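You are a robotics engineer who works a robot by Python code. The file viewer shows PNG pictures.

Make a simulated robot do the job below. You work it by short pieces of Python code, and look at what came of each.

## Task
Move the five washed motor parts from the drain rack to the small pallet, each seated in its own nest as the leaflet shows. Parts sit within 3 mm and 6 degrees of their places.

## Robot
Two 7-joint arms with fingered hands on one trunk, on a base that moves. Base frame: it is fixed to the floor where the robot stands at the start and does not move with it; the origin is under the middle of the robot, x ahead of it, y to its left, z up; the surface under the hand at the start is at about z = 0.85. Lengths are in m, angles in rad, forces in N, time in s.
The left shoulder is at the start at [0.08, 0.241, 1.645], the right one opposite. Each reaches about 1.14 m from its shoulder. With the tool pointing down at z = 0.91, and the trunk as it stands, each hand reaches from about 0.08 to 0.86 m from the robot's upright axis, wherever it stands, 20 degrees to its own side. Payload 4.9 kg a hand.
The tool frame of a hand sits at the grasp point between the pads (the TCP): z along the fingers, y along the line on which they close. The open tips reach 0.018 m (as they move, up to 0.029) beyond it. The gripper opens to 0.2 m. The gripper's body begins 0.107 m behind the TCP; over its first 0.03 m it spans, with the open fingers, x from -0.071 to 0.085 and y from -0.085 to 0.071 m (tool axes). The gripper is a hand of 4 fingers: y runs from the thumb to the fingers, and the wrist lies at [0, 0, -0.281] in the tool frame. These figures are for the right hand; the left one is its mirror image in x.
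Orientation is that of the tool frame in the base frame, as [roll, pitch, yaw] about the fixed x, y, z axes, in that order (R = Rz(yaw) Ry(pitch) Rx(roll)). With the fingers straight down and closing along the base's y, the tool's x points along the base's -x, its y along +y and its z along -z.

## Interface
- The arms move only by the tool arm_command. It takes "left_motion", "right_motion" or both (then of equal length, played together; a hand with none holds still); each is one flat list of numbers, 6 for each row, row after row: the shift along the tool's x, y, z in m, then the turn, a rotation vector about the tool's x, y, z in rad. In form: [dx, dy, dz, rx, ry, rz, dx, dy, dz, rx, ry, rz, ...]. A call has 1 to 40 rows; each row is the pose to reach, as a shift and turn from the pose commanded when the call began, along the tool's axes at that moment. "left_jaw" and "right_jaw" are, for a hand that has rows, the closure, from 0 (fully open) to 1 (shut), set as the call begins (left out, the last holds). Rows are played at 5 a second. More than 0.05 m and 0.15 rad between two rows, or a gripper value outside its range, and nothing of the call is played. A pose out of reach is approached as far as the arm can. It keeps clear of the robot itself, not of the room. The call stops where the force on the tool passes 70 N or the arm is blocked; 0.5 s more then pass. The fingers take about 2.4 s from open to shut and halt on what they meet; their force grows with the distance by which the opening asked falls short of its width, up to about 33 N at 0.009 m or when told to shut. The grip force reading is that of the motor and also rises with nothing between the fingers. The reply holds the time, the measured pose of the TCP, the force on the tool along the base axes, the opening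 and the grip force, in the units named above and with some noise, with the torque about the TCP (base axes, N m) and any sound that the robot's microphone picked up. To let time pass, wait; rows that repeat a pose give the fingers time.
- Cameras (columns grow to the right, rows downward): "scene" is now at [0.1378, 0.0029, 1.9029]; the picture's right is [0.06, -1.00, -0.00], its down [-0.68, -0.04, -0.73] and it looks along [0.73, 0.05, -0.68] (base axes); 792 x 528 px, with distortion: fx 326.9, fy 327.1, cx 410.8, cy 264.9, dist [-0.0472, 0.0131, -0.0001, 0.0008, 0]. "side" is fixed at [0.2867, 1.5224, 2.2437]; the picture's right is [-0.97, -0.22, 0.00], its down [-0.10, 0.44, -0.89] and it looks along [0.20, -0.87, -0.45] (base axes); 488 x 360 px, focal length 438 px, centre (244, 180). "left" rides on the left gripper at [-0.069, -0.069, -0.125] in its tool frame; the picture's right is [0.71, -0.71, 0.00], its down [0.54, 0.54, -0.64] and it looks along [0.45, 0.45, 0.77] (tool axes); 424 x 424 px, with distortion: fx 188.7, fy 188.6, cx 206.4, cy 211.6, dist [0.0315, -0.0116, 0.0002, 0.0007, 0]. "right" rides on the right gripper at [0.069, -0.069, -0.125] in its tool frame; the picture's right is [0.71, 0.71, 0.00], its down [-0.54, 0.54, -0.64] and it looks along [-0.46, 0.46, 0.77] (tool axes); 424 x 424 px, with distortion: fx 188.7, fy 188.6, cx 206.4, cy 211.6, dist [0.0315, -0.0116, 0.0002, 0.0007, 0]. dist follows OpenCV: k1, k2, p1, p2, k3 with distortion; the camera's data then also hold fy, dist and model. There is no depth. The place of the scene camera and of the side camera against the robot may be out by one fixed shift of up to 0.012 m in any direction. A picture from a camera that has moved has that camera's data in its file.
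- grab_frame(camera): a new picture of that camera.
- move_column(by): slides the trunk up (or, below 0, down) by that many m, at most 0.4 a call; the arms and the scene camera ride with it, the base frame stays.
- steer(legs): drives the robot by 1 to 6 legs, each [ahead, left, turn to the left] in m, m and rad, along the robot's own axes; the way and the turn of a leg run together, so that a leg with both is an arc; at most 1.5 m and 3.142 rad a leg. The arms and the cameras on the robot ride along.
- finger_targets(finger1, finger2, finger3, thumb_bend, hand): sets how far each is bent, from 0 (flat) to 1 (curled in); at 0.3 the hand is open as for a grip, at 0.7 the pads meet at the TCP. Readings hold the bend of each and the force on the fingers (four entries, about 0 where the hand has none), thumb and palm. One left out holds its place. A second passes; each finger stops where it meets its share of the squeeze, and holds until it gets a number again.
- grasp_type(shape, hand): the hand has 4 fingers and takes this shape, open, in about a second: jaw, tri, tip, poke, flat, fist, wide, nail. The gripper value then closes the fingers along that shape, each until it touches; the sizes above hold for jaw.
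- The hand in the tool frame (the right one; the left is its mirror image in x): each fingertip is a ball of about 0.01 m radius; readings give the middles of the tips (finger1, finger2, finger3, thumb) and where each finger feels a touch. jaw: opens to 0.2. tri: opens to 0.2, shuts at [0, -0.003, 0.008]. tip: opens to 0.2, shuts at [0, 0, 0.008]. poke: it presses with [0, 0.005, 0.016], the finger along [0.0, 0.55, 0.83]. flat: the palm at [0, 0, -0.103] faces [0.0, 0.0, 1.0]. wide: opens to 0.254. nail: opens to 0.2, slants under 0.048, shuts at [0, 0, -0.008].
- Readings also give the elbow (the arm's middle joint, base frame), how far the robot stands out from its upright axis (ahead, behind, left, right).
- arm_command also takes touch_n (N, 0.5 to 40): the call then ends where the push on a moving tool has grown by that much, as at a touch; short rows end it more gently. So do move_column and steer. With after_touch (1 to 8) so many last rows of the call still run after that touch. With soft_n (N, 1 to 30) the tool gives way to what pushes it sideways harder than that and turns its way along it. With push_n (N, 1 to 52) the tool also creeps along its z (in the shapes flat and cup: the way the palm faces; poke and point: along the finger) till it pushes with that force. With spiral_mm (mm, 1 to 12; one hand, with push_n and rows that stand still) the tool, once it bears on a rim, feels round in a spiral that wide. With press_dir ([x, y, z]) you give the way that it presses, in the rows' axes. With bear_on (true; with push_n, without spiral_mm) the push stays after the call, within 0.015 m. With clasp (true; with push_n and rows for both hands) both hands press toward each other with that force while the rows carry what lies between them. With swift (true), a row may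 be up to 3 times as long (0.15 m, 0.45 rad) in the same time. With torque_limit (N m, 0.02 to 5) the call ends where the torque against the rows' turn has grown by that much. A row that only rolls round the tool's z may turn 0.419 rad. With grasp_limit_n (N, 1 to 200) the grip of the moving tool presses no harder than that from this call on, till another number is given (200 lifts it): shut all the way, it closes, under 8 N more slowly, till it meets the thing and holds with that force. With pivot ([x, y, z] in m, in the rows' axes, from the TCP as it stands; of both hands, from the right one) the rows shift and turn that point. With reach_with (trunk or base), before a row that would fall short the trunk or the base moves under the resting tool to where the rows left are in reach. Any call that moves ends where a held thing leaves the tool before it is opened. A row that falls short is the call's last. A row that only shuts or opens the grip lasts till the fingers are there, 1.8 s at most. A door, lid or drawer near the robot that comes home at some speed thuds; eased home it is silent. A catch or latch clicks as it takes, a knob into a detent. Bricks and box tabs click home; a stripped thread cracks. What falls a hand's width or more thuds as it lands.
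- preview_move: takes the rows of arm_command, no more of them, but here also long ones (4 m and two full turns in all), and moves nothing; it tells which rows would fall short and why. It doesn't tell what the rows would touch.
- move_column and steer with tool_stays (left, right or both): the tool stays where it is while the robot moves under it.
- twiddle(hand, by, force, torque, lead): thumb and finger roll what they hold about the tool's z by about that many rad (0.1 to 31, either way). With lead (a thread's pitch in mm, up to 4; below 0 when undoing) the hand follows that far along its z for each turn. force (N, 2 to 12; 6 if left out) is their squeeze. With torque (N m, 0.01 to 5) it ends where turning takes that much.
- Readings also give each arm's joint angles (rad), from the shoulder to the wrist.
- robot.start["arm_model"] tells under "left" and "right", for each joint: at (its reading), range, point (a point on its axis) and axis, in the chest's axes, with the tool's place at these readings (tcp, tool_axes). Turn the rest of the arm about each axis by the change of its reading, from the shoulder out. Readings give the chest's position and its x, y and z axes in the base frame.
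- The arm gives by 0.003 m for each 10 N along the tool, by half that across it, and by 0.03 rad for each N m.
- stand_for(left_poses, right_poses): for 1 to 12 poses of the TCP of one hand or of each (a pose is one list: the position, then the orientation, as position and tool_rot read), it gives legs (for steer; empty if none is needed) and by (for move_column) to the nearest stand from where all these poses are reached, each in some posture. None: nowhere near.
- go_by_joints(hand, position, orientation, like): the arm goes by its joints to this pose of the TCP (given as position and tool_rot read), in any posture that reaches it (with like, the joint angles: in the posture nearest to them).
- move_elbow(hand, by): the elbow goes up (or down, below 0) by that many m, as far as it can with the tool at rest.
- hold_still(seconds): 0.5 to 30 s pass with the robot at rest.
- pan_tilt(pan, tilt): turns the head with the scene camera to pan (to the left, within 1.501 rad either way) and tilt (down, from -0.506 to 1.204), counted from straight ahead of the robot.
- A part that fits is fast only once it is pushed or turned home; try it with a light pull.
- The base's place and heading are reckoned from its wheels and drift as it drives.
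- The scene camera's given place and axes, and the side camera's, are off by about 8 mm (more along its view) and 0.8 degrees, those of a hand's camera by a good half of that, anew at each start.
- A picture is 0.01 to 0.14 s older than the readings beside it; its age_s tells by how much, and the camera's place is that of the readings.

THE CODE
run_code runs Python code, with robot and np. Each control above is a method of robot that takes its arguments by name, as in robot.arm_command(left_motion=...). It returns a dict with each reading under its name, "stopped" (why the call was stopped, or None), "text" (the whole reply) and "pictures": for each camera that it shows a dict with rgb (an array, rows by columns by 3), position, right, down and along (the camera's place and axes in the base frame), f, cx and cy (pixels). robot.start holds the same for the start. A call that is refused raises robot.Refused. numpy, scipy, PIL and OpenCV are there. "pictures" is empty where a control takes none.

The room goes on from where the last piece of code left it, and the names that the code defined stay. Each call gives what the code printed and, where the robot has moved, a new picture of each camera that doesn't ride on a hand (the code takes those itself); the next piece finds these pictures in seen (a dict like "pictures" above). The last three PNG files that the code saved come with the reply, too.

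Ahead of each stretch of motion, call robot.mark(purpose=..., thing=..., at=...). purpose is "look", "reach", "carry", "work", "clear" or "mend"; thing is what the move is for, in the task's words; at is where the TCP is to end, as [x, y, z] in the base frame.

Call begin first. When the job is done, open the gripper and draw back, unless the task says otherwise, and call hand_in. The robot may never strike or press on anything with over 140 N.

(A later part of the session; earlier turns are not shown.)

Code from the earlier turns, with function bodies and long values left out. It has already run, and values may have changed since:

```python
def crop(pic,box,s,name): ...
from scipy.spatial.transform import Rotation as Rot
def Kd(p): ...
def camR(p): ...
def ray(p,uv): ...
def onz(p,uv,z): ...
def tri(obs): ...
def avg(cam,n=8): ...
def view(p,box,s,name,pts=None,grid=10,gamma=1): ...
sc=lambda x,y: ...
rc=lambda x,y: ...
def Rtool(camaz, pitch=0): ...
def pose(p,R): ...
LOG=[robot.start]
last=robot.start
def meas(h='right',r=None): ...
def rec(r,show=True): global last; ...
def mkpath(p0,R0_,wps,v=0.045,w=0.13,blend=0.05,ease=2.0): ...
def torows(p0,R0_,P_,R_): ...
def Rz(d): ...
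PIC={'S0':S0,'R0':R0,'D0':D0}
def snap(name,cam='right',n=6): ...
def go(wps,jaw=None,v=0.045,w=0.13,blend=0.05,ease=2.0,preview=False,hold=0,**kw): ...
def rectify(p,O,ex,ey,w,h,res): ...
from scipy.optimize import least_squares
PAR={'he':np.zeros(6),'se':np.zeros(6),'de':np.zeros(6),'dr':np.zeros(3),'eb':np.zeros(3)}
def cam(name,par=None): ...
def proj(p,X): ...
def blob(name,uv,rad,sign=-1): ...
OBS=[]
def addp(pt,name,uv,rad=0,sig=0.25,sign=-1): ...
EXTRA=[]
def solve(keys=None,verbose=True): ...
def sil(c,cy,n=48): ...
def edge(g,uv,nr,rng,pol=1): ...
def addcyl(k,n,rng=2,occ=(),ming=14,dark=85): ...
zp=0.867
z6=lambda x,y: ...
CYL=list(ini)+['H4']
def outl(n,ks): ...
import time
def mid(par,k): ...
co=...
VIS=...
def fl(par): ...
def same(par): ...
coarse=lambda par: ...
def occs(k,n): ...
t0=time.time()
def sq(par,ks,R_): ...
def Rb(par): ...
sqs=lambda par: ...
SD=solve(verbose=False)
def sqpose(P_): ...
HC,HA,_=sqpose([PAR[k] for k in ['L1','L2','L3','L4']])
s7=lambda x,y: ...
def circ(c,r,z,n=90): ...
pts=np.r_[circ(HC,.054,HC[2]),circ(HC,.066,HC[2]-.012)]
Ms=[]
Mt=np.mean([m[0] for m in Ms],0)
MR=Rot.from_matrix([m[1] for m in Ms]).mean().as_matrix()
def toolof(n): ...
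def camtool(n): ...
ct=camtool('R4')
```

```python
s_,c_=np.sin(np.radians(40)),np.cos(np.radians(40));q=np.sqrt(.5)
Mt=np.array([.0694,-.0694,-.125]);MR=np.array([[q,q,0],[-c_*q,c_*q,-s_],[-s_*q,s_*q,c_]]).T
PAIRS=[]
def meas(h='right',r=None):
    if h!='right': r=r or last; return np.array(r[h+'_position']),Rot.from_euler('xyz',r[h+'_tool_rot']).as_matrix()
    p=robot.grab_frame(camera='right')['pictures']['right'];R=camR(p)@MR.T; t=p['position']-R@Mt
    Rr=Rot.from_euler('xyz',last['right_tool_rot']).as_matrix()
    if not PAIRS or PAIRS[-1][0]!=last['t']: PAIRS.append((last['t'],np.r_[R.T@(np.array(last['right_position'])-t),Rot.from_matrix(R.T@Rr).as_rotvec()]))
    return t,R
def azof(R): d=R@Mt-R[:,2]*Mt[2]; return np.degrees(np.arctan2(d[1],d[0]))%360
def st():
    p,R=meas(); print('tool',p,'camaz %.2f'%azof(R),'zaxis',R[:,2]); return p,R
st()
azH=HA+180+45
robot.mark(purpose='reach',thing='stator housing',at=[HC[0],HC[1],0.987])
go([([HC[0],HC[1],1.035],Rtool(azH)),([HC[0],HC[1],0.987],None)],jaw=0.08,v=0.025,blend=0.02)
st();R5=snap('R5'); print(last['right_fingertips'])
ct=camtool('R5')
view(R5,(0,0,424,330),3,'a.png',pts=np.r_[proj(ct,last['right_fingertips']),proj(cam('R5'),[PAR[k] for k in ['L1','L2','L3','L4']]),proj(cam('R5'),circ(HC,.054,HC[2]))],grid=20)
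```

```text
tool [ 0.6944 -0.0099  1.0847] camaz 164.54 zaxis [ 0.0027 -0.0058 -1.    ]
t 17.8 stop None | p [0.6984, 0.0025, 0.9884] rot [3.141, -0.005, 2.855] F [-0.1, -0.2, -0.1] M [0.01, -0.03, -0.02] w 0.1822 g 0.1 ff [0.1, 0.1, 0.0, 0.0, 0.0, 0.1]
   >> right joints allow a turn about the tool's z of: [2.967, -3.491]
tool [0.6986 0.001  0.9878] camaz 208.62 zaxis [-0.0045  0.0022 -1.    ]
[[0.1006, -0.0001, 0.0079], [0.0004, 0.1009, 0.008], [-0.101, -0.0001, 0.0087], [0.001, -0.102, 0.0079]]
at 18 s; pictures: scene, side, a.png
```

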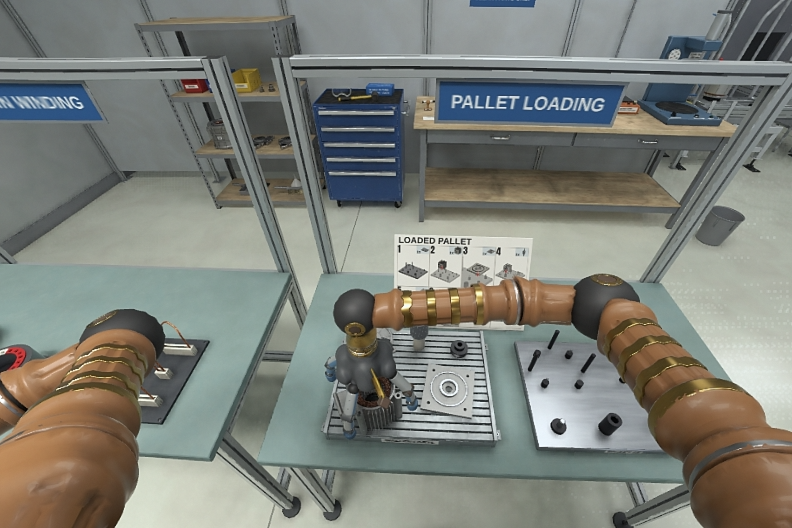

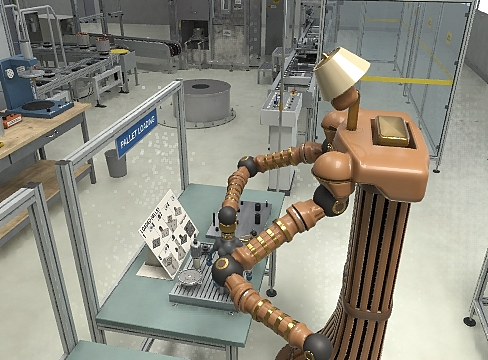

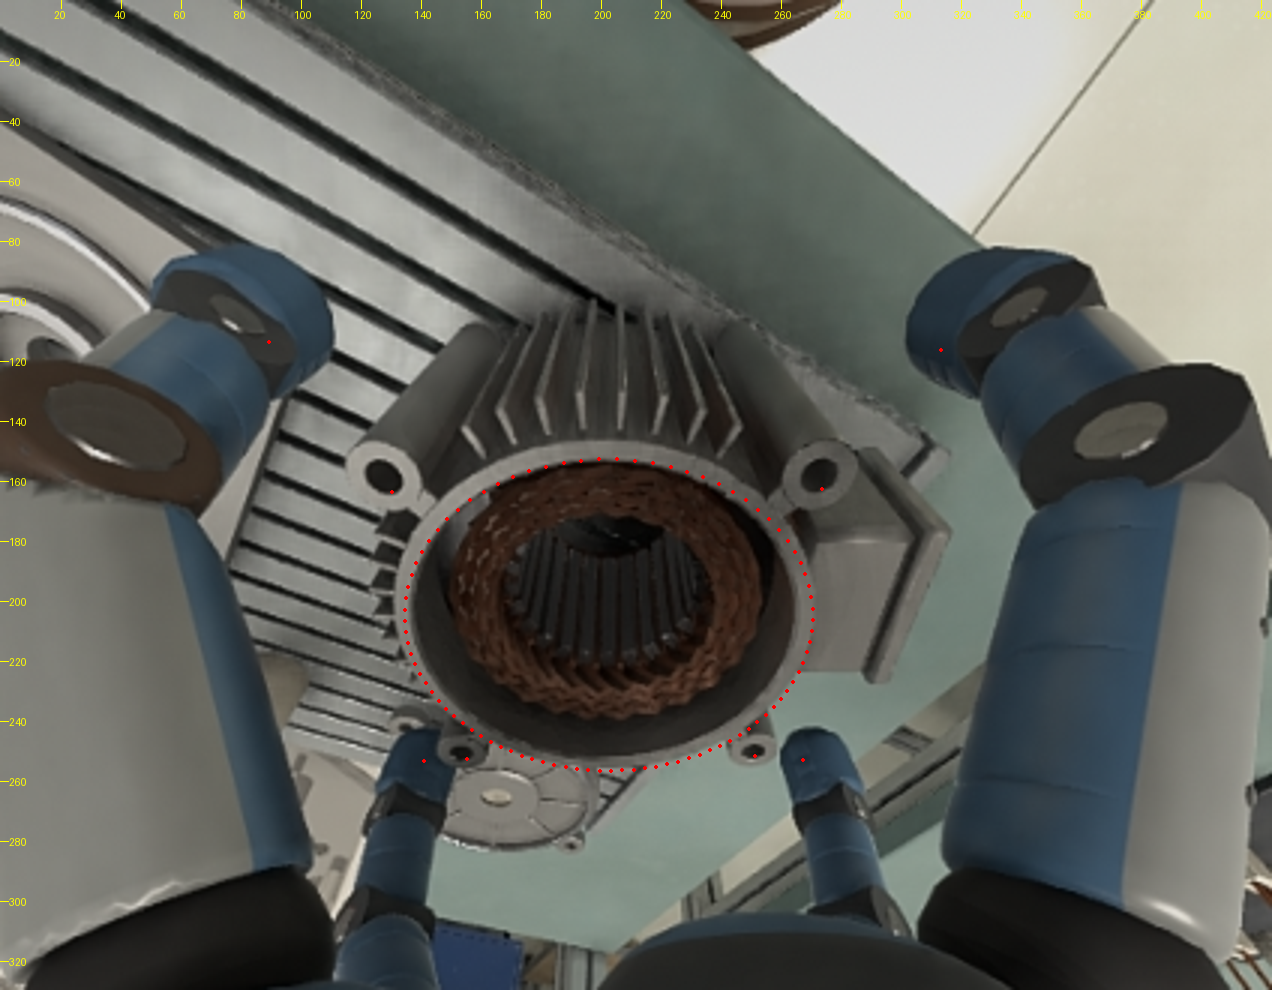

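```python
for k,uv,rd in [('L1',(272.5,157.7),8),('L2',(125.7,158.3),8),('L3',(153,250.3),4),('L4',(250.5,249.5),4)]: addp(k,'R5',uv,rd)
print([o[2] for o in OBS if o[1]=='R5'])
SD=solve(verbose=False)
def rep(ks):
    for k in ks: print(k,PAR[k],(SD[k]*1000).round(1) if k in SD else '')
rep(['he','se','dr','L1','L2','L3','L4','F1','F2','F3','F4','H1','H2','H3','H4','zp'])
def resid(th=.3):
    for k,n,uv,s in OBS:
        e=proj(cam(n),PAR[k])[0]-uv
        if np.abs(e).max()>th: print(k,n,e.round(2))
resid()
HC,HA,_=sqpose([PAR[k] for k in ['L1','L2','L3','L4']]);print('housing',HC,HA,_)
ct=camtool('R5');print(ct['position'])
view(R5,(0,0,424,330),3,'a.png',pts=np.r_[proj(ct,last['right_fingertips']),proj(cam('R5'),[PAR[k] for k in ['L1','L2','L3','L4']]),proj(cam('R5'),circ(HC,.054,HC[2]))],grid=20)
print(np.array([p[1] for p in PAIRS]))
```

```text
[array([272.5324, 157.6915]), array([127.6   , 158.5391]), array([153.3463, 250.4576]), array([250.9611, 249.9136])]
he [-0.0021 -0.0022 -0.0026 -0.0093  0.0095 -0.0001] [0.4 1.5 1.7 0.4 0.5 0.6]
se [ 0.001   0.0063  0.0084  0.0089 -0.0016  0.0051] [0.8 1.8 1.6 0.5 0.7 0.5]
dr [-0.0024  0.0016  0.0026] [0.2 0.2 0.4]
L1 [0.636  0.0145 0.9983] [0.3 0.4 2.3]
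L2 [ 0.6813 -0.0672  0.9984] [0.3 0.3 2.3]
L3 [ 0.7631 -0.022   0.9986] [0.3 0.3 2.3]
L4 [0.7178 0.0598 0.9986] [0.3 0.3 2.3]
F1 [ 0.8079 -0.1499  0.9004] [0.3 0.4 2.3]
F2 [ 0.7954 -0.2425  0.9004] [0.3 0.4 2.3]
F3 [ 0.7028 -0.2299  0.9003] [0.3 0.4 2.3]
F4 [ 0.7153 -0.1374  0.9004] [0.4 0.4 2.3]
H1 [ 0.7945 -0.4552  0.0088  0.871   0.8902] [0.3 0.3 0.1 2.3 2.3]
H2 [ 0.7959 -0.5485  0.0088  0.8709  0.8902] [0.3 0.3 0.1 2.3 2.3]
H3 [ 0.8894 -0.5469  0.0088  0.871   0.8902] [0.3 0.3 0.1 2.3 2.3]
H4 [ 0.888  -0.4534  0.0088  0.871   0.8902] [0.3 0.3 0.2 2.3 2.3]
zp [0.871] [2.3]
L1 R4 [-0.03  0.39]
L1 S3 [0.05 0.48]
L2 S3 [0.36 0.22]
F3 R4 [-0.66 -0.13]
F1 S0 [-0.05 -0.32]
F2 S0 [-0.03 -0.33]
F3 S0 [ 0.02 -0.31]
F1 R1 [-0.13 -0.4 ]
Pnl R0 [0.04 0.51]
Pfl R1 [-0.83 -0.07]
Pfl R2 [0.16 0.51]
Pfl S3 [ 0.74 -0.11]
LBR R1 [ 1.13 -0.2 ]
LBR R3 [0.32 0.01]
LBR S3 [ 0.61 -0.55]
LBR R0 [-0.49 -0.53]
LTR R1 [ 0.06 -0.94]
LTR R3 [0.53 0.37]
LTR S3 [ 0.88 -0.13]
L1 R5 [0.36 0.22]
L3 R5 [0.41 0.02]
housing [ 0.6996 -0.0037  0.9985] -16.032843274410865 0.06612651720332607
[ 0.0703 -0.0733 -0.1256]
[[ 0.0001  0.0008 -0.0004  0.0021  0.0004  0.0014]
 [ 0.0006  0.0014 -0.0006  0.0002  0.0001  0.0008]]
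at 18 s; pictures: a.png
```

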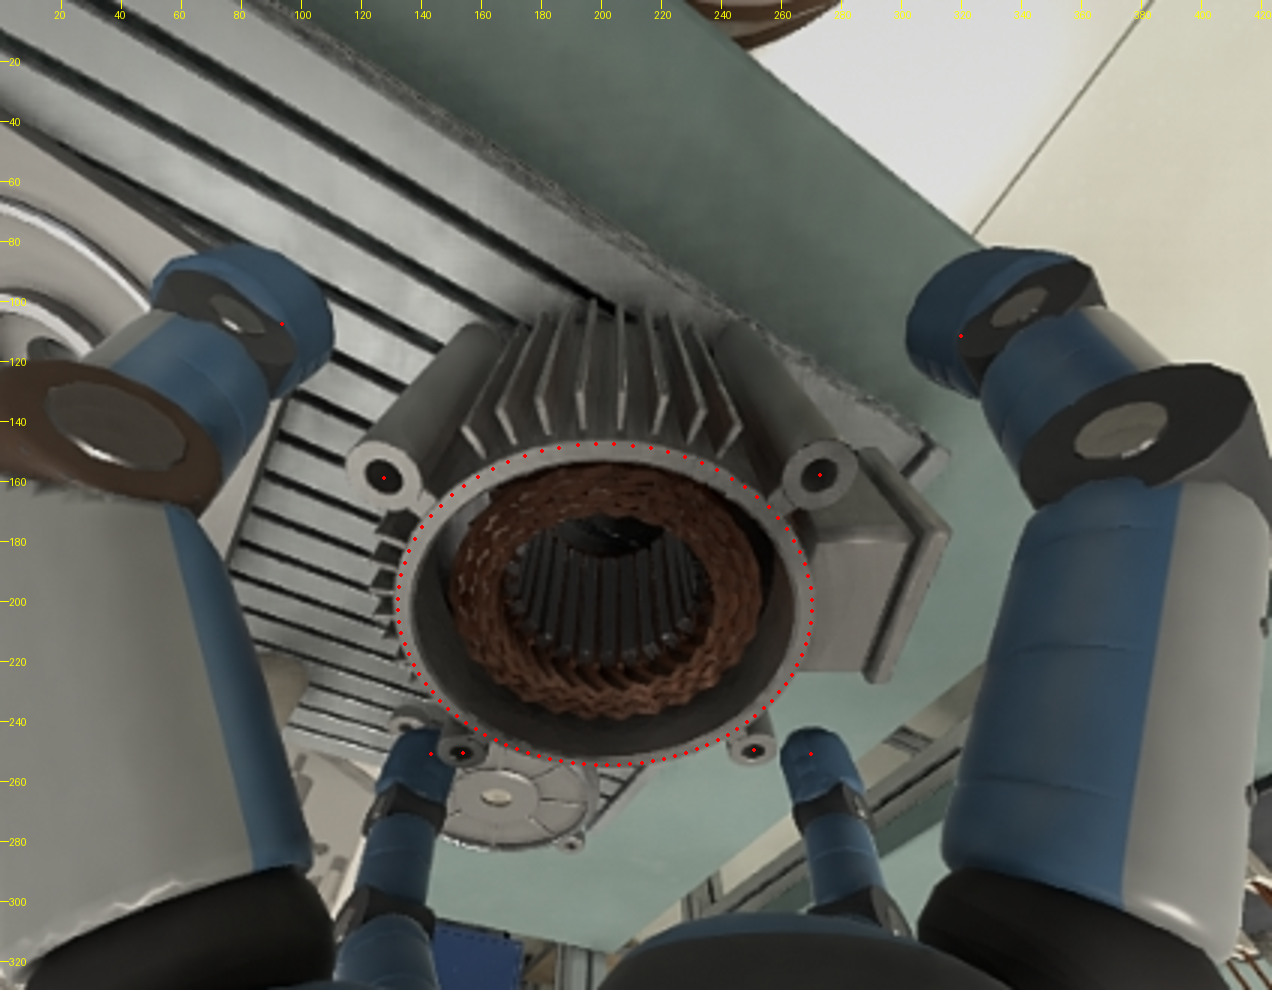

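```python
azH=HA+225
robot.mark(purpose='reach',thing='stator housing',at=[HC[0],HC[1],0.982])
go([([HC[0],HC[1],0.982],Rtool(azH))],ease=0)
st();R6=snap('R6')
def grip(jaw=1.0,n=1,**kw): return rec(robot.arm_command(right_motion=[0.]*6*n,right_jaw=float(jaw),**kw))
grip(1.0)
st();R7=snap('R7');print(last['right_fingertips'],last['right_bend'])
view(R7,(0,0,424,330),3,'a.png',pts=np.r_[proj(camtool('R7'),last['right_fingertips']),proj(cam('R7'),[PAR[k] for k in ['L1','L2','L3','L4']]),proj(cam('R7'),circ(HC,.054,HC[2]))],grid=20)
```

```text
t 18.4 stop None | p [0.6995, -0.0035, 0.9815] rot [3.137, 0.002, 2.862] F [-0.5, 0.4, -0.2] M [0.03, -0.02, 0.04] w 0.1822 g 0.1 ff [0.0, 0.0, 0.0, 0.0, 0.0, 0.1]
   >> right joints allow a turn about the tool's z of: [2.967, -3.491]
tool [ 0.6998 -0.0048  0.9818] camaz 209.11 zaxis [ 0.0045  0.0028 -1.    ]
t 21.1 stop None | p [0.699, -0.0035, 0.9829] rot [3.138, 0.006, 2.867] F [0.7, 0.1, 0.1] M [0.04, -0.02, 0.11] w 0.1376 g 32.8 ff [28.9, 29.8, 27.9, 0.0, 29.1, 0.1]
   >> right joints allow a turn about the tool's z of: [2.967, -3.491]
tool [ 0.7001 -0.0043  0.9817] camaz 209.26 zaxis [ 0.0051  0.0022 -1.    ]
[[0.0804, 0.0011, 0.0086], [0.0016, 0.0797, 0.0076], [-0.0786, -0.0012, 0.008], [0.0002, -0.0789, 0.0082]] [0.42, 0.42, 0.42, 0.43]
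at 21 s; pictures: scene, side, a.png
```

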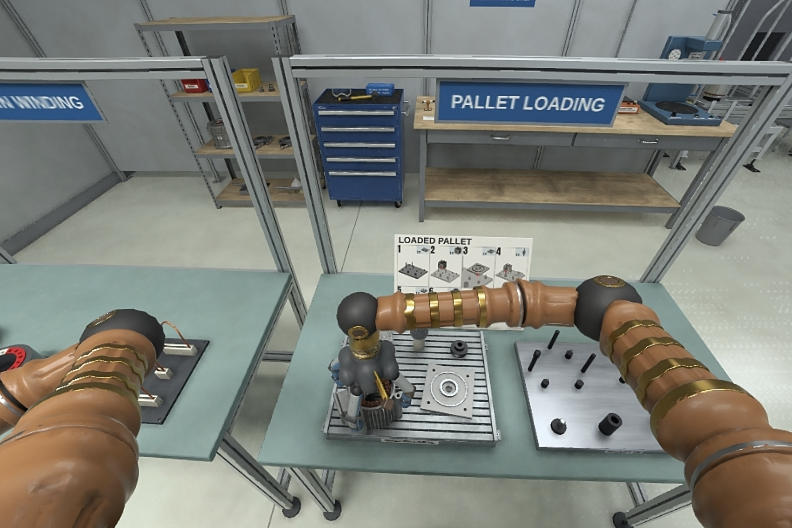

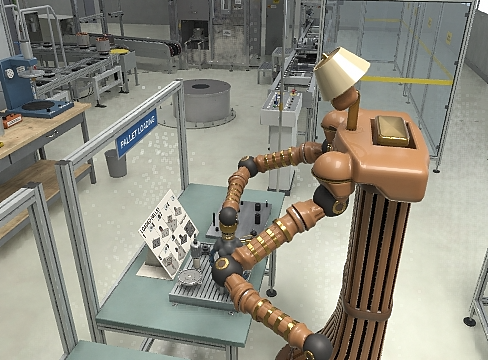

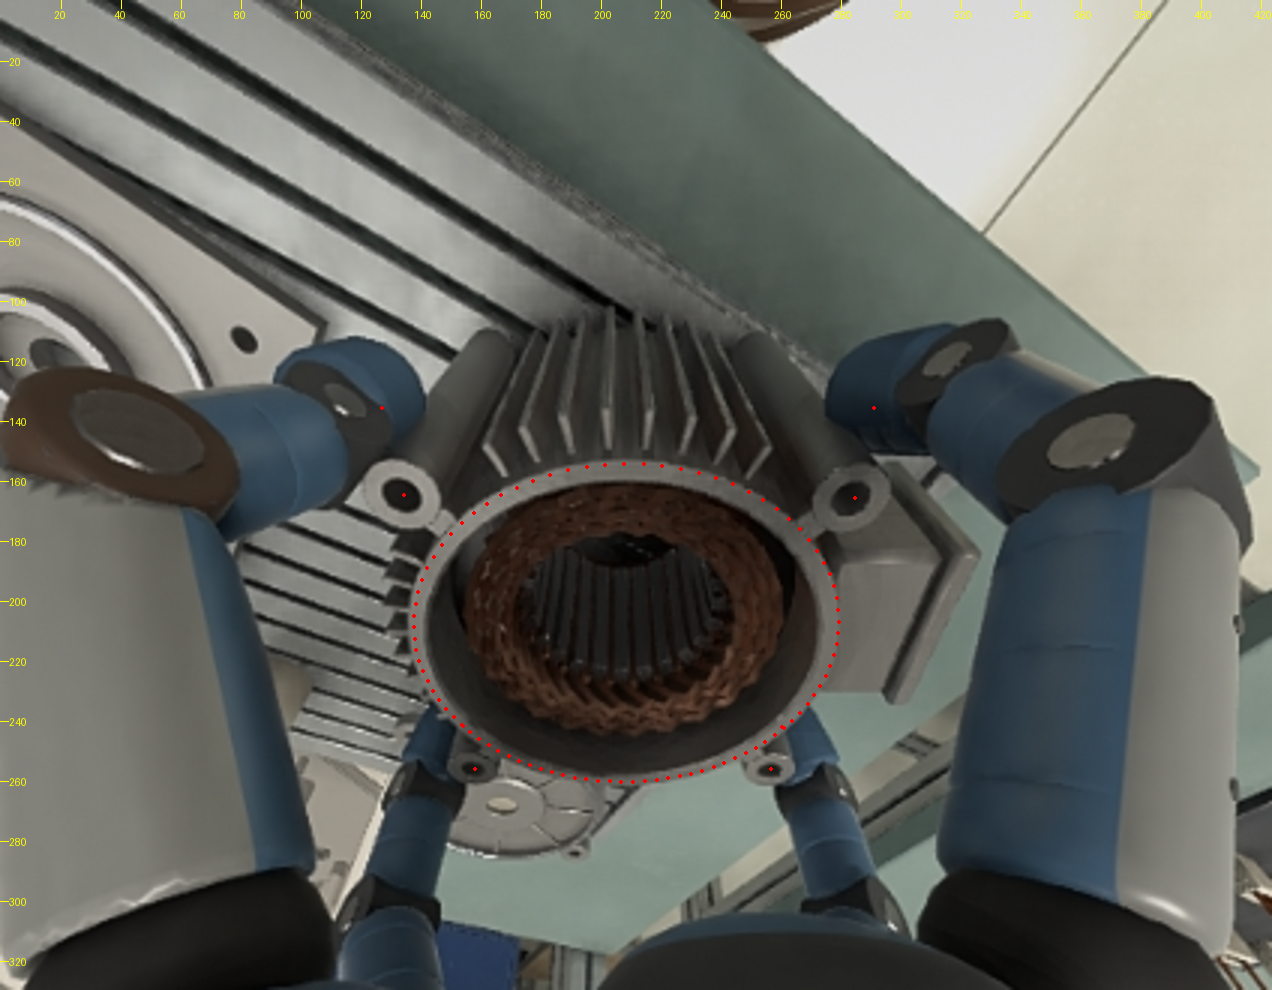

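```python
for k,uv,rd in [('L1',None,8),('L2',None,8),('L3',None,4),('L4',None,4)]: addp(k,'R6',proj(cam('R6'),PAR[k])[0],rd)
def holes_in(n,guess,rads): return np.array([blob(n,g,r_) for g,r_ in zip(guess,rads)])
h7=holes_in('R7',proj(cam('R7'),[PAR[k] for k in ['L1','L2','L3','L4']]),[8,8,4,4]);print(h7)
p,R=meas()
robot.mark(purpose='carry',thing='stator housing',at=[0.842,-0.501,0.982])
go([(p+[0,0,.035],None)],v=0.012,ease=1)
st();R8=snap('R8');print(last['right_fingertips'])
h8=holes_in('R8',h7,[8,8,4,4]);print(h8-h7)
view(R8,(0,0,424,330),3,'a.png',pts=h7,grid=20)
```

```text
[[283.238  165.143 ]
 [133.6307 164.6658]
 [156.8739 255.8802]
 [256.3781 256.286 ]]
t 22.8 stop stopped in row 4 (right hand): the held thing left the tool; the commanded pose is now the measured one | p [0.7022, -0.0008, 1.0294] rot [3.136, 0.002, 2.863] F [0.4, 0.2, 0.4] M [-0.01, 0.04, 0.0] w 0.0582 g 0.1 ff [0.1, 0.0, 0.0, 0.0, 0.0, 0.0]
   >> right joints allow a turn about the tool's z of: [2.793, -3.491]
   >> stopped in row 4 (right hand): the held thing left the tool; the commanded pose is now the measured one
tool [ 0.7008 -0.0021  1.0298] camaz 209.17 zaxis [ 0.004   0.0041 -1.    ]
[[0.0347, -0.0004, 0.0078], [-0.0001, 0.0351, 0.0073], [-0.0349, 0.0, 0.0079], [-0.0001, -0.0425, 0.0083]]
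[[  2.0216   9.8527]
 [ -6.5983  -9.2013]
 [  6.1307   8.8076]
 [-11.7179  -8.1745]]
at 23 s; pictures: scene, side, a.png
```

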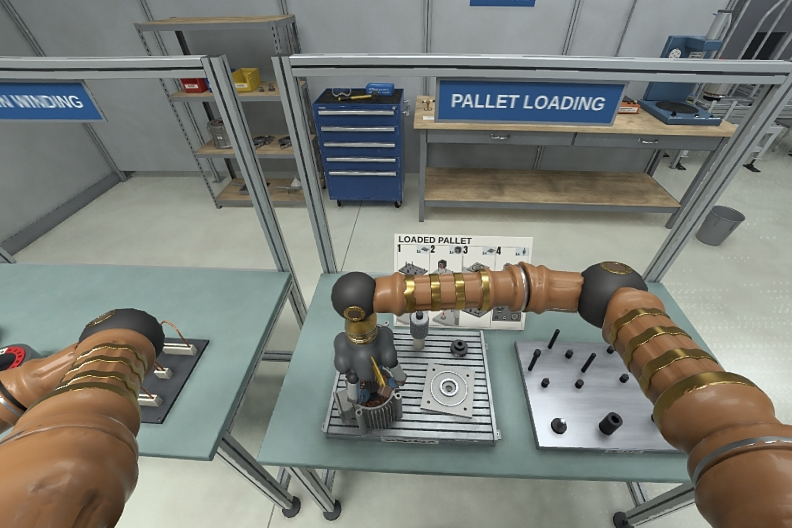

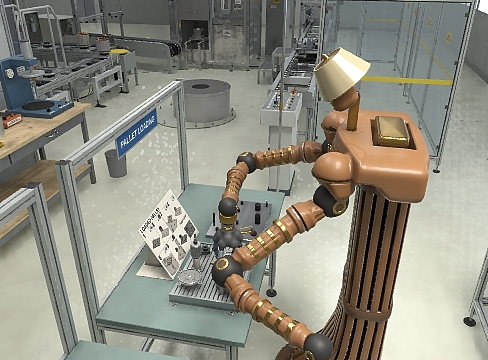

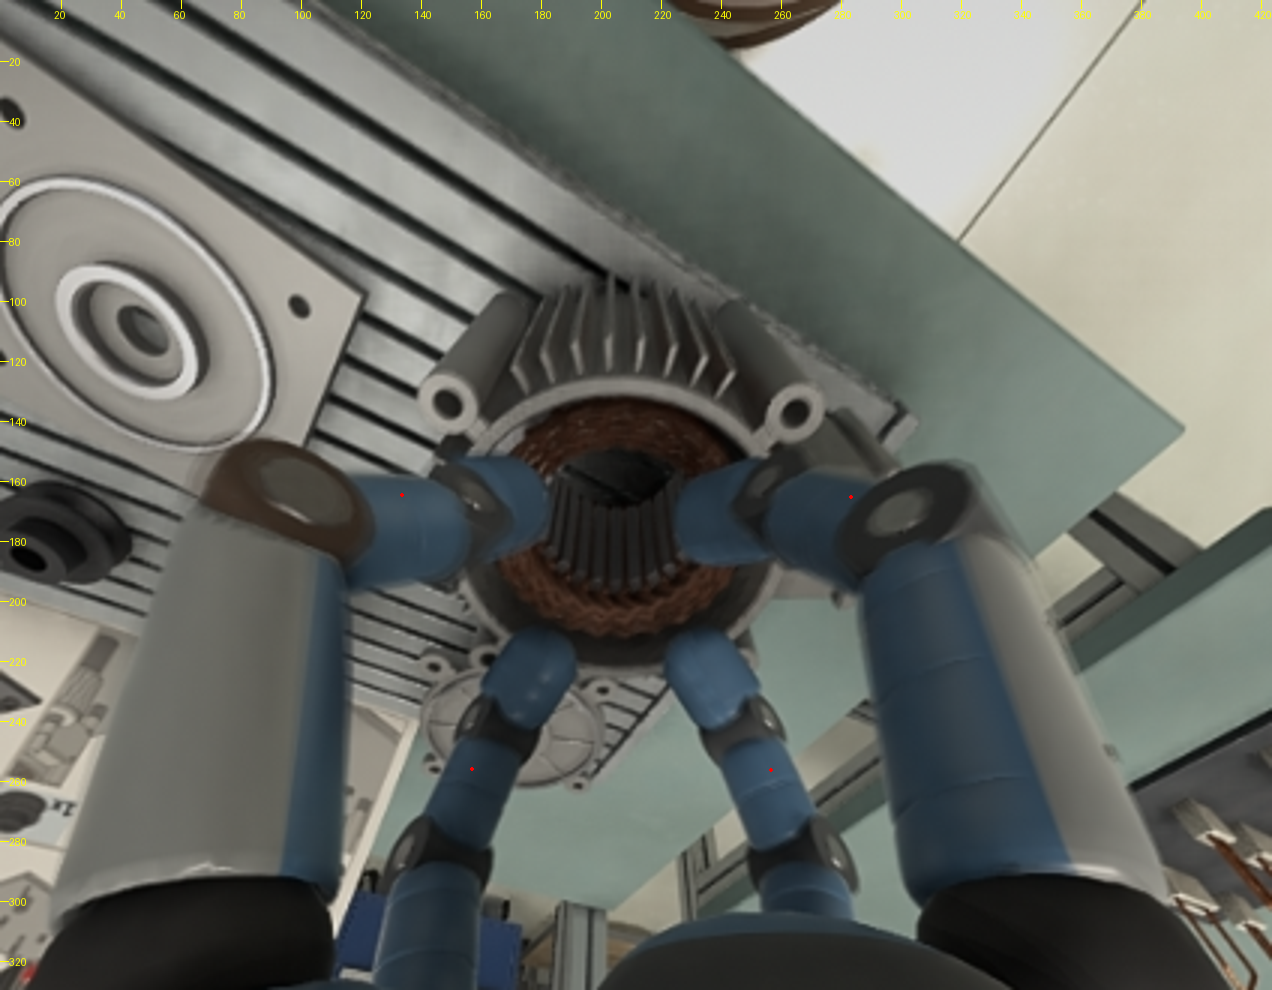

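```python
for r in LOG[-5:]: print(r['t'],r['chest position'],r['chest axes'][2],r['right_position'],r['right_joint angles'],r['right_bend'])
print(LOG[-2]['text']);print(LOG[-1]['text'])
c=cam('R8');pr=proj(c,[PAR[k] for k in ['L1','L2']]);h=holes_in('R8',[(264.5,137),(149,134)],[6,6]);print(onz(c,h,HC[2])-[PAR['L1'],PAR['L2']])
c=cam('R7');print(onz(c,h7,HC[2])-[PAR[k] for k in ['L1','L2','L3','L4']])
view(R7,(60,90,200,200),9,'a.png',gamma=.7);view(R7,(230,90,370,200),9,'b.png',gamma=.7)
```

```text
15.5 [0.2042, -0.1254, 1.4638] [0.0036, 0.0023, 1.0] [0.6951, -0.0094, 1.0851] [0.223, 1.248, -1.548, 1.944, 1.272, -1.712, 1.182] [0.3, 0.3, 0.3, 0.3]
17.8 [0.2041, -0.1253, 1.4647] [0.0037, 0.0024, 1.0] [0.6984, 0.0025, 0.9884] [0.208, 1.222, -1.728, 1.836, 1.192, -1.515, 0.384] [0.33, 0.33, 0.33, 0.34]
18.4 [0.2041, -0.1255, 1.4647] [0.0037, 0.0023, 1.0] [0.6995, -0.0035, 0.9815] [0.22, 1.216, -1.74, 1.845, 1.176, -1.508, 0.375] [0.33, 0.33, 0.33, 0.34]
21.1 [0.2043, -0.1251, 1.4647] [0.0038, 0.0025, 1.0] [0.699, -0.0035, 0.9829] [0.22, 1.218, -1.74, 1.843, 1.176, -1.508, 0.372] [0.42, 0.42, 0.42, 0.43]
22.8 [0.2051, -0.1245, 1.4631] [0.0037, 0.0025, 1.0] [0.7022, -0.0008, 1.0294] [0.216, 1.269, -1.676, 1.887, 1.243, -1.564, 0.394] [0.6, 0.6, 0.6, 0.57]
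t: 21.1
left_position: [0.2772, 0.6223, 0.9857]
left_tool_rot: [3.139, -0.006, -2.093]
left_wrist_force: [-0.8, 0.3, -0.8]
left_mean force: [0.08, -0.01, -0.03]
left_moment: [0.01, -0.04, 0.02]
left_width: 0.1999
left_grip_force: 0.1
left_shape: jaw
left_bend: [0.3, 0.3, 0.3, 0.3]
left_finger forces: [0.0, 0.0, 0.0, 0.0, 0.0, 0.0]
left_fingertips: [[-0.1106, -0.0007, 0.0073], [-0.0002, 0.1105, 0.0087], [0.1096, -0.0004, 0.0084], [-0.0003, -0.1096, 0.0082]]
left_joint angles: [0.565, 1.159, 1.738, 1.972, -1.129, -1.587, 0.049]
left_elbow: [0.602, 0.3658, 1.2797]
right_position: [0.699, -0.0035, 0.9829]
right_tool_rot: [3.138, 0.006, 2.867]
right_wrist_force: [0.7, 0.1, 0.1]
right_mean force: [0.08, 0.29, 0.01]
right_moment: [0.04, -0.02, 0.11]
right_width: 0.1376
right_grip_force: 32.8
right_shape: jaw
right_bend: [0.42, 0.42, 0.42, 0.43]
right_finger forces: [28.9, 29.8, 27.9, 0.0, 29.1, 0.1]
right_fingertips: [[0.0804, 0.0011, 0.0086], [0.0016, 0.0797, 0.0076], [-0.0786, -0.0012, 0.008], [0.0002, -0.0789, 0.0082]]
right_touch: [[0.0745, 0.0008, 0.0082], [-0.0017, 0.0739, 0.0072], [-0.074, -0.0004, 0.0083], [0.0016, -0.0729, 0.0074]]
right_joint angles: [0.22, 1.218, -1.74, 1.843, 1.176, -1.508, 0.372]
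right_elbow: [0.6989, -0.4193, 1.3033]
right joints allow a turn about the tool's z of: [2.967, -3.491]
trunk travel left (down, up): [-0.482, 0.358]
robot x, y, heading: [0.1999, -0.1255, 0.002]
stands out: [0.608, 0.3, 0.861, 0.352]
chest position: [0.2043, -0.1251, 1.4647]
chest axes: [[1.0, 0.0015, -0.0038], [-0.0015, 1.0, -0.0025], [0.0038, 0.0025, 1.0]]
head pan, tilt: [0.061, 0.742]
t: 22.8
left_position: [0.2767, 0.6221, 0.9856]
left_tool_rot: [3.139, -0.006, -2.093]
left_wrist_force: [-0.1, 0.8, -0.1]
left_moment: [-0.02, -0.02, -0.01]
left_width: 0.1999
left_grip_force: 0.0
left_shape: jaw
left_bend: [0.3, 0.3, 0.3, 0.3]
left_finger forces: [0.0, 0.0, 0.0, 0.0, 0.0, 0.1]
left_fingertips: [[-0.1106, -0.0007, 0.0073], [-0.0002, 0.1105, 0.0087], [0.1096, -0.0004, 0.0084], [-0.0003, -0.1096, 0.0082]]
left_joint angles: [0.565, 1.161, 1.735, 1.974, -1.133, -1.59, 0.045]
left_elbow: [0.6024, 0.364, 1.2784]
right_position: [0.7022, -0.0008, 1.0294]
right_tool_rot: [3.136, 0.002, 2.863]
right_wrist_force: [0.4, 0.2, 0.4]
right_moment: [-0.01, 0.04, 0.0]
right_width: 0.0582
right_grip_force: 0.1
right_shape: jaw
right_bend: [0.6, 0.6, 0.6, 0.57]
right_finger forces: [0.1, 0.0, 0.0, 0.0, 0.0, 0.0]
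right_fingertips: [[0.0347, -0.0004, 0.0078], [-0.0001, 0.0351, 0.0073], [-0.0349, 0.0, 0.0079], [-0.0001, -0.0425, 0.0083]]
right_joint angles: [0.216, 1.269, -1.676, 1.887, 1.243, -1.564, 0.394]
right_elbow: [0.7053, -0.4204, 1.3245]
right joints allow a turn about the tool's z of: [2.793, -3.491]
trunk travel left (down, up): [-0.482, 0.358]
robot x, y, heading: [0.2, -0.1255, 0.002]
stands out: [0.599, 0.3, 0.861, 0.352]
chest position: [0.2051, -0.1245, 1.4631]
chest axes: [[1.0, 0.0014, -0.0037], [-0.0014, 1.0, -0.0025], [0.0037, 0.0025, 1.0]]
head pan, tilt: [0.061, 0.742]
stopped in row 4 (right hand): the held thing left the tool; the commanded pose is now the measured one
[[-0.0008  0.0016  0.0002]
 [-0.0024  0.0009  0.0001]]
[[ 0.0002 -0.0008  0.0002]
 [ 0.0003 -0.0003  0.0001]
 [ 0.0008 -0.0006 -0.0001]
 [ 0.0008  0.0003 -0.0001]]
at 23 s; pictures: a.png, b.png
```

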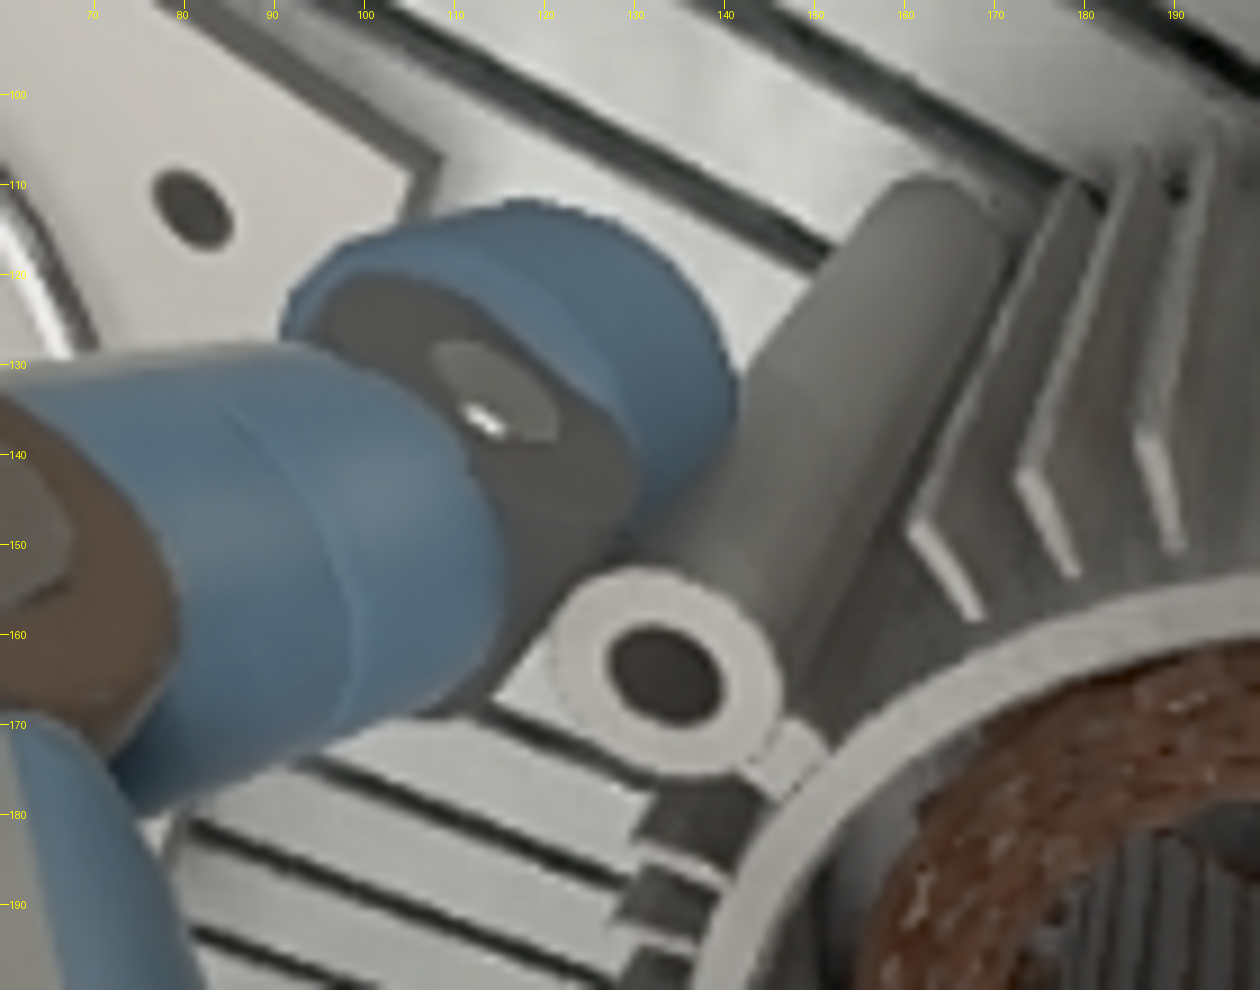

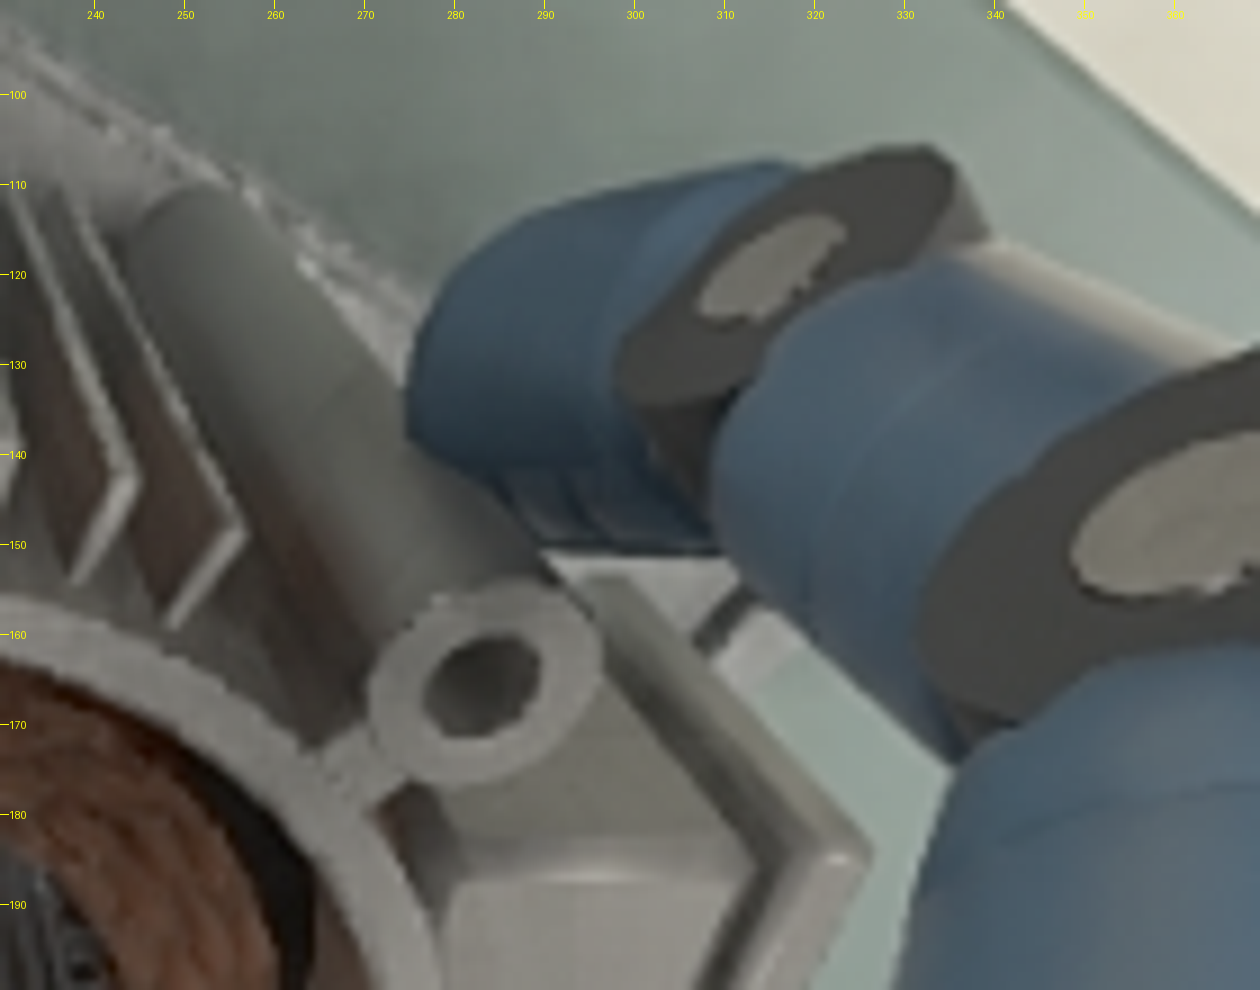

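```python
HC2=HC+[-.0012,.0005,0];HA2=HA-1.07
robot.mark(purpose='mend',thing='stator housing',at=[HC2[0],HC2[1],0.956])
grip(0.1)
if last['right_width']>0.172:
    go([([HC2[0],HC2[1],0.956],Rtool(HA2+225))],v=0.02,ease=1.5)
    st();R9=snap('R9')
    LL=np.array([[HC2[0]+.0662*np.cos(a),HC2[1]+.0662*np.sin(a),HC2[2]] for a in np.radians(HA2+np.array([180,270,0,90]))])
    view(R9,(0,0,424,330),3,'a.png',pts=proj(cam('R9'),LL),grid=20)
```

```text
t 25.3 stop None | p [0.7002, -0.0017, 1.0285] rot [3.138, 0.002, 2.863] F [0.1, 0.0, 0.3] M [0.05, 0.01, 0.0] w 0.179 g 0.0 ff [0.0, 0.0, 0.1, 0.0, 0.0, 0.0]
   >> right joints allow a turn about the tool's z of: [2.793, -3.491]
t 26.8 stop None | p [0.701, -0.0021, 0.9547] rot [3.138, 0.003, 2.841] F [0.8, -0.4, 0.0] M [0.0, 0.01, 0.02] w 0.1793 g 0.1 ff [0.1, 0.0, 0.0, 0.0, 0.0, 0.1]
   >> right joints allow a turn about the tool's z of: [2.967, -3.491]
tool [ 0.7004 -0.0033  0.9546] camaz 207.77 zaxis [ 0.0042  0.0017 -1.    ]
at 27 s; pictures: scene, side, a.png
```

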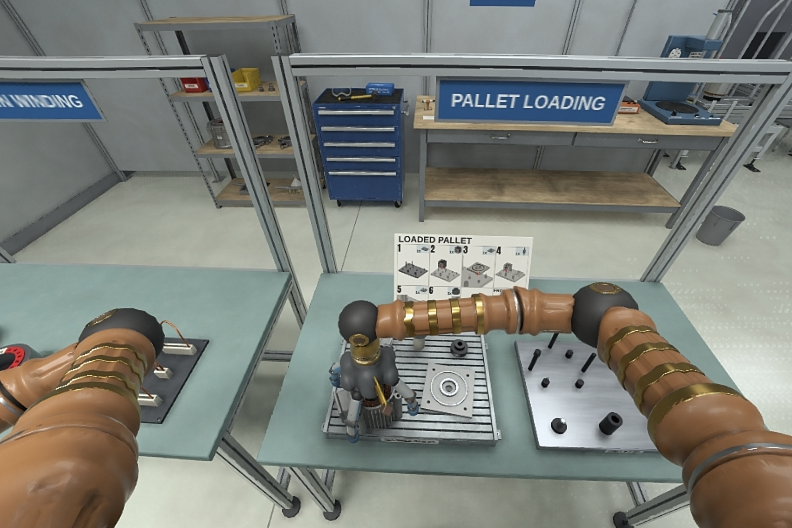

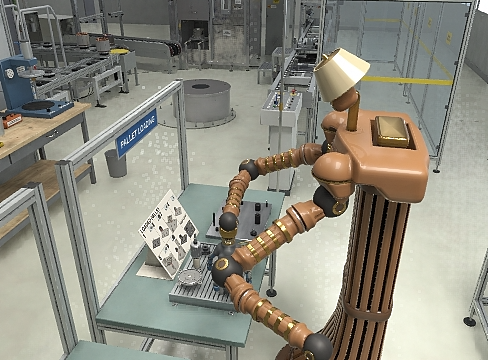

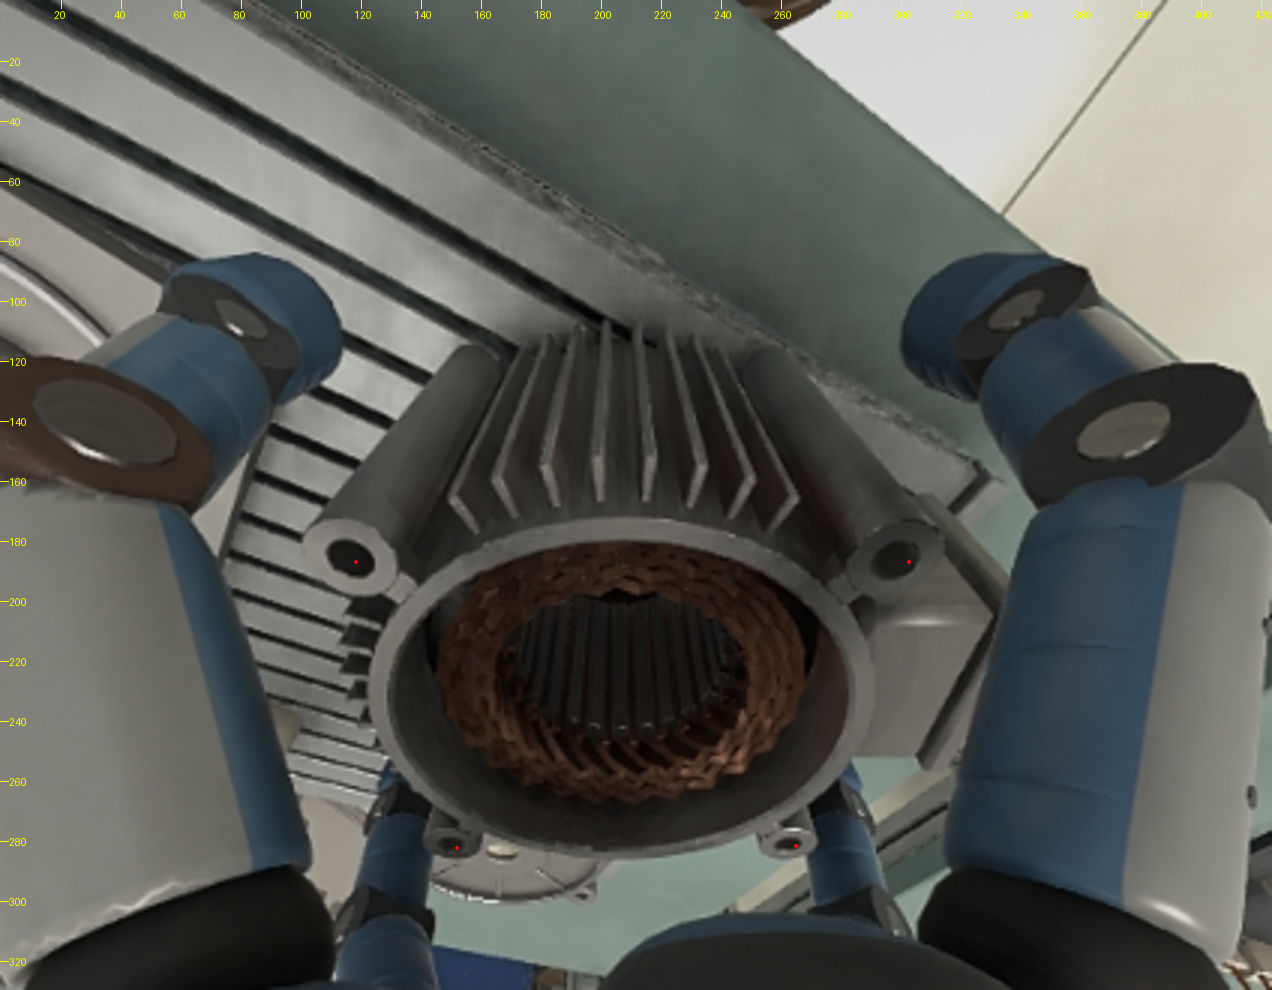

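```python
grip(1.0); print(last['right_fingertips'],last.get('right_touch'))
st();R10=snap('R10')
LM=np.array([[.0662*np.cos(a),.0662*np.sin(a),0] for a in np.radians([180,270,0,90])])
def pnp(n,model,uv,x0,tilt=True):
    c=cam(n)
    def X(x): return model@(Rot.from_rotvec([x[4],x[5],0])*Rot.from_rotvec([0,0,x[3]])).as_matrix().T+x[:3]
    so=least_squares(lambda x:np.r_[(proj(c,X(x))-uv).ravel(),x[4:]*(1 if tilt else 1e4)],x0,x_scale=1e-3); return so.x,np.abs(so.fun).max()
h10=holes_in('R10',proj(cam('R10'),LL),[9,9,4.5,4.5])
x10,e=pnp('R10',LM,h10,np.r_[HC2,np.radians(HA2),0,0]);print(x10,e)
rows=np.zeros((6,6));rows[:,2]=[-.002,-.004,-.006,-.008,-.008,-.008]
rec(robot.arm_command(right_motion=rows.ravel().tolist())); print(last.get('right_mean force'),last['right_fingertips'],last.get('right_touch'))
st();R11=snap('R11',n=3)
h11=holes_in('R11',h10,[9,9,4.5,4.5]);print(h11-h10)
x11,e=pnp('R11',LM,h11,x10);print(x11,e)
view(R11,(0,0,424,330),3,'a.png',pts=np.r_[h10,h11],grid=20)
```

```text
t 29.3 stop None | p [0.7012, -0.0024, 0.9547] rot [3.136, 0.004, 2.843] F [2.0, -0.2, 0.1] M [0.04, 0.01, 0.11] w 0.137 g 32.9 ff [28.6, 31.1, 29.1, 0.1, 30.3, 0.1]
   >> right joints allow a turn about the tool's z of: [2.967, -3.491]
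[[0.08, 0.0014, 0.0081], [0.0013, 0.0783, 0.0071], [-0.0793, -0.0015, 0.0082], [0.0, -0.0806, 0.0077]] [[0.0743, 0.001, 0.0083], [0.0002, 0.073, 0.0084], [-0.0715, 0.001, 0.0079], [0.0014, -0.0741, 0.0079]]
tool [ 0.6998 -0.0029  0.9568] camaz 207.99 zaxis [ 0.0074  0.0044 -1.    ]
[ 0.6987 -0.0039  0.9996 -0.2993  0.0078 -0.0106] 0.386794759134915
t 30.7 stop None | p [0.7009, -0.0033, 0.9555] rot [3.136, 0.003, 2.843] F [2.5, 1.5, -20.9] M [0.03, 0.04, 0.15] w 0.1371 g 33.2 ff [29.2, 31.2, 29.4, 0.0, 29.8, 0.0]
   >> right joints allow a turn about the tool's z of: [2.967, -3.491]
[2.64, 1.32, -20.46] [[0.08, 0.0014, 0.0081], [0.0013, 0.0783, 0.0071], [-0.0793, -0.0015, 0.0082], [0.0, -0.0806, 0.0077]] [[0.0741, 0.0001, 0.0079], [-0.0003, 0.073, 0.0082], [-0.072, -0.0002, 0.0073], [0.0022, -0.0736, 0.0074]]
tool [ 0.7002 -0.0035  0.9568] camaz 207.94 zaxis [ 0.005  0.003 -1.   ]
[[-0.787  -0.6417]
 [ 0.8039 -0.4851]
 [ 0.1389 -0.6315]
 [-0.0834 -0.7325]]
[ 0.6995 -0.0043  0.9987 -0.3001  0.0064 -0.0105] 0.5253013837418621
at 31 s; pictures: scene, side, a.png
```

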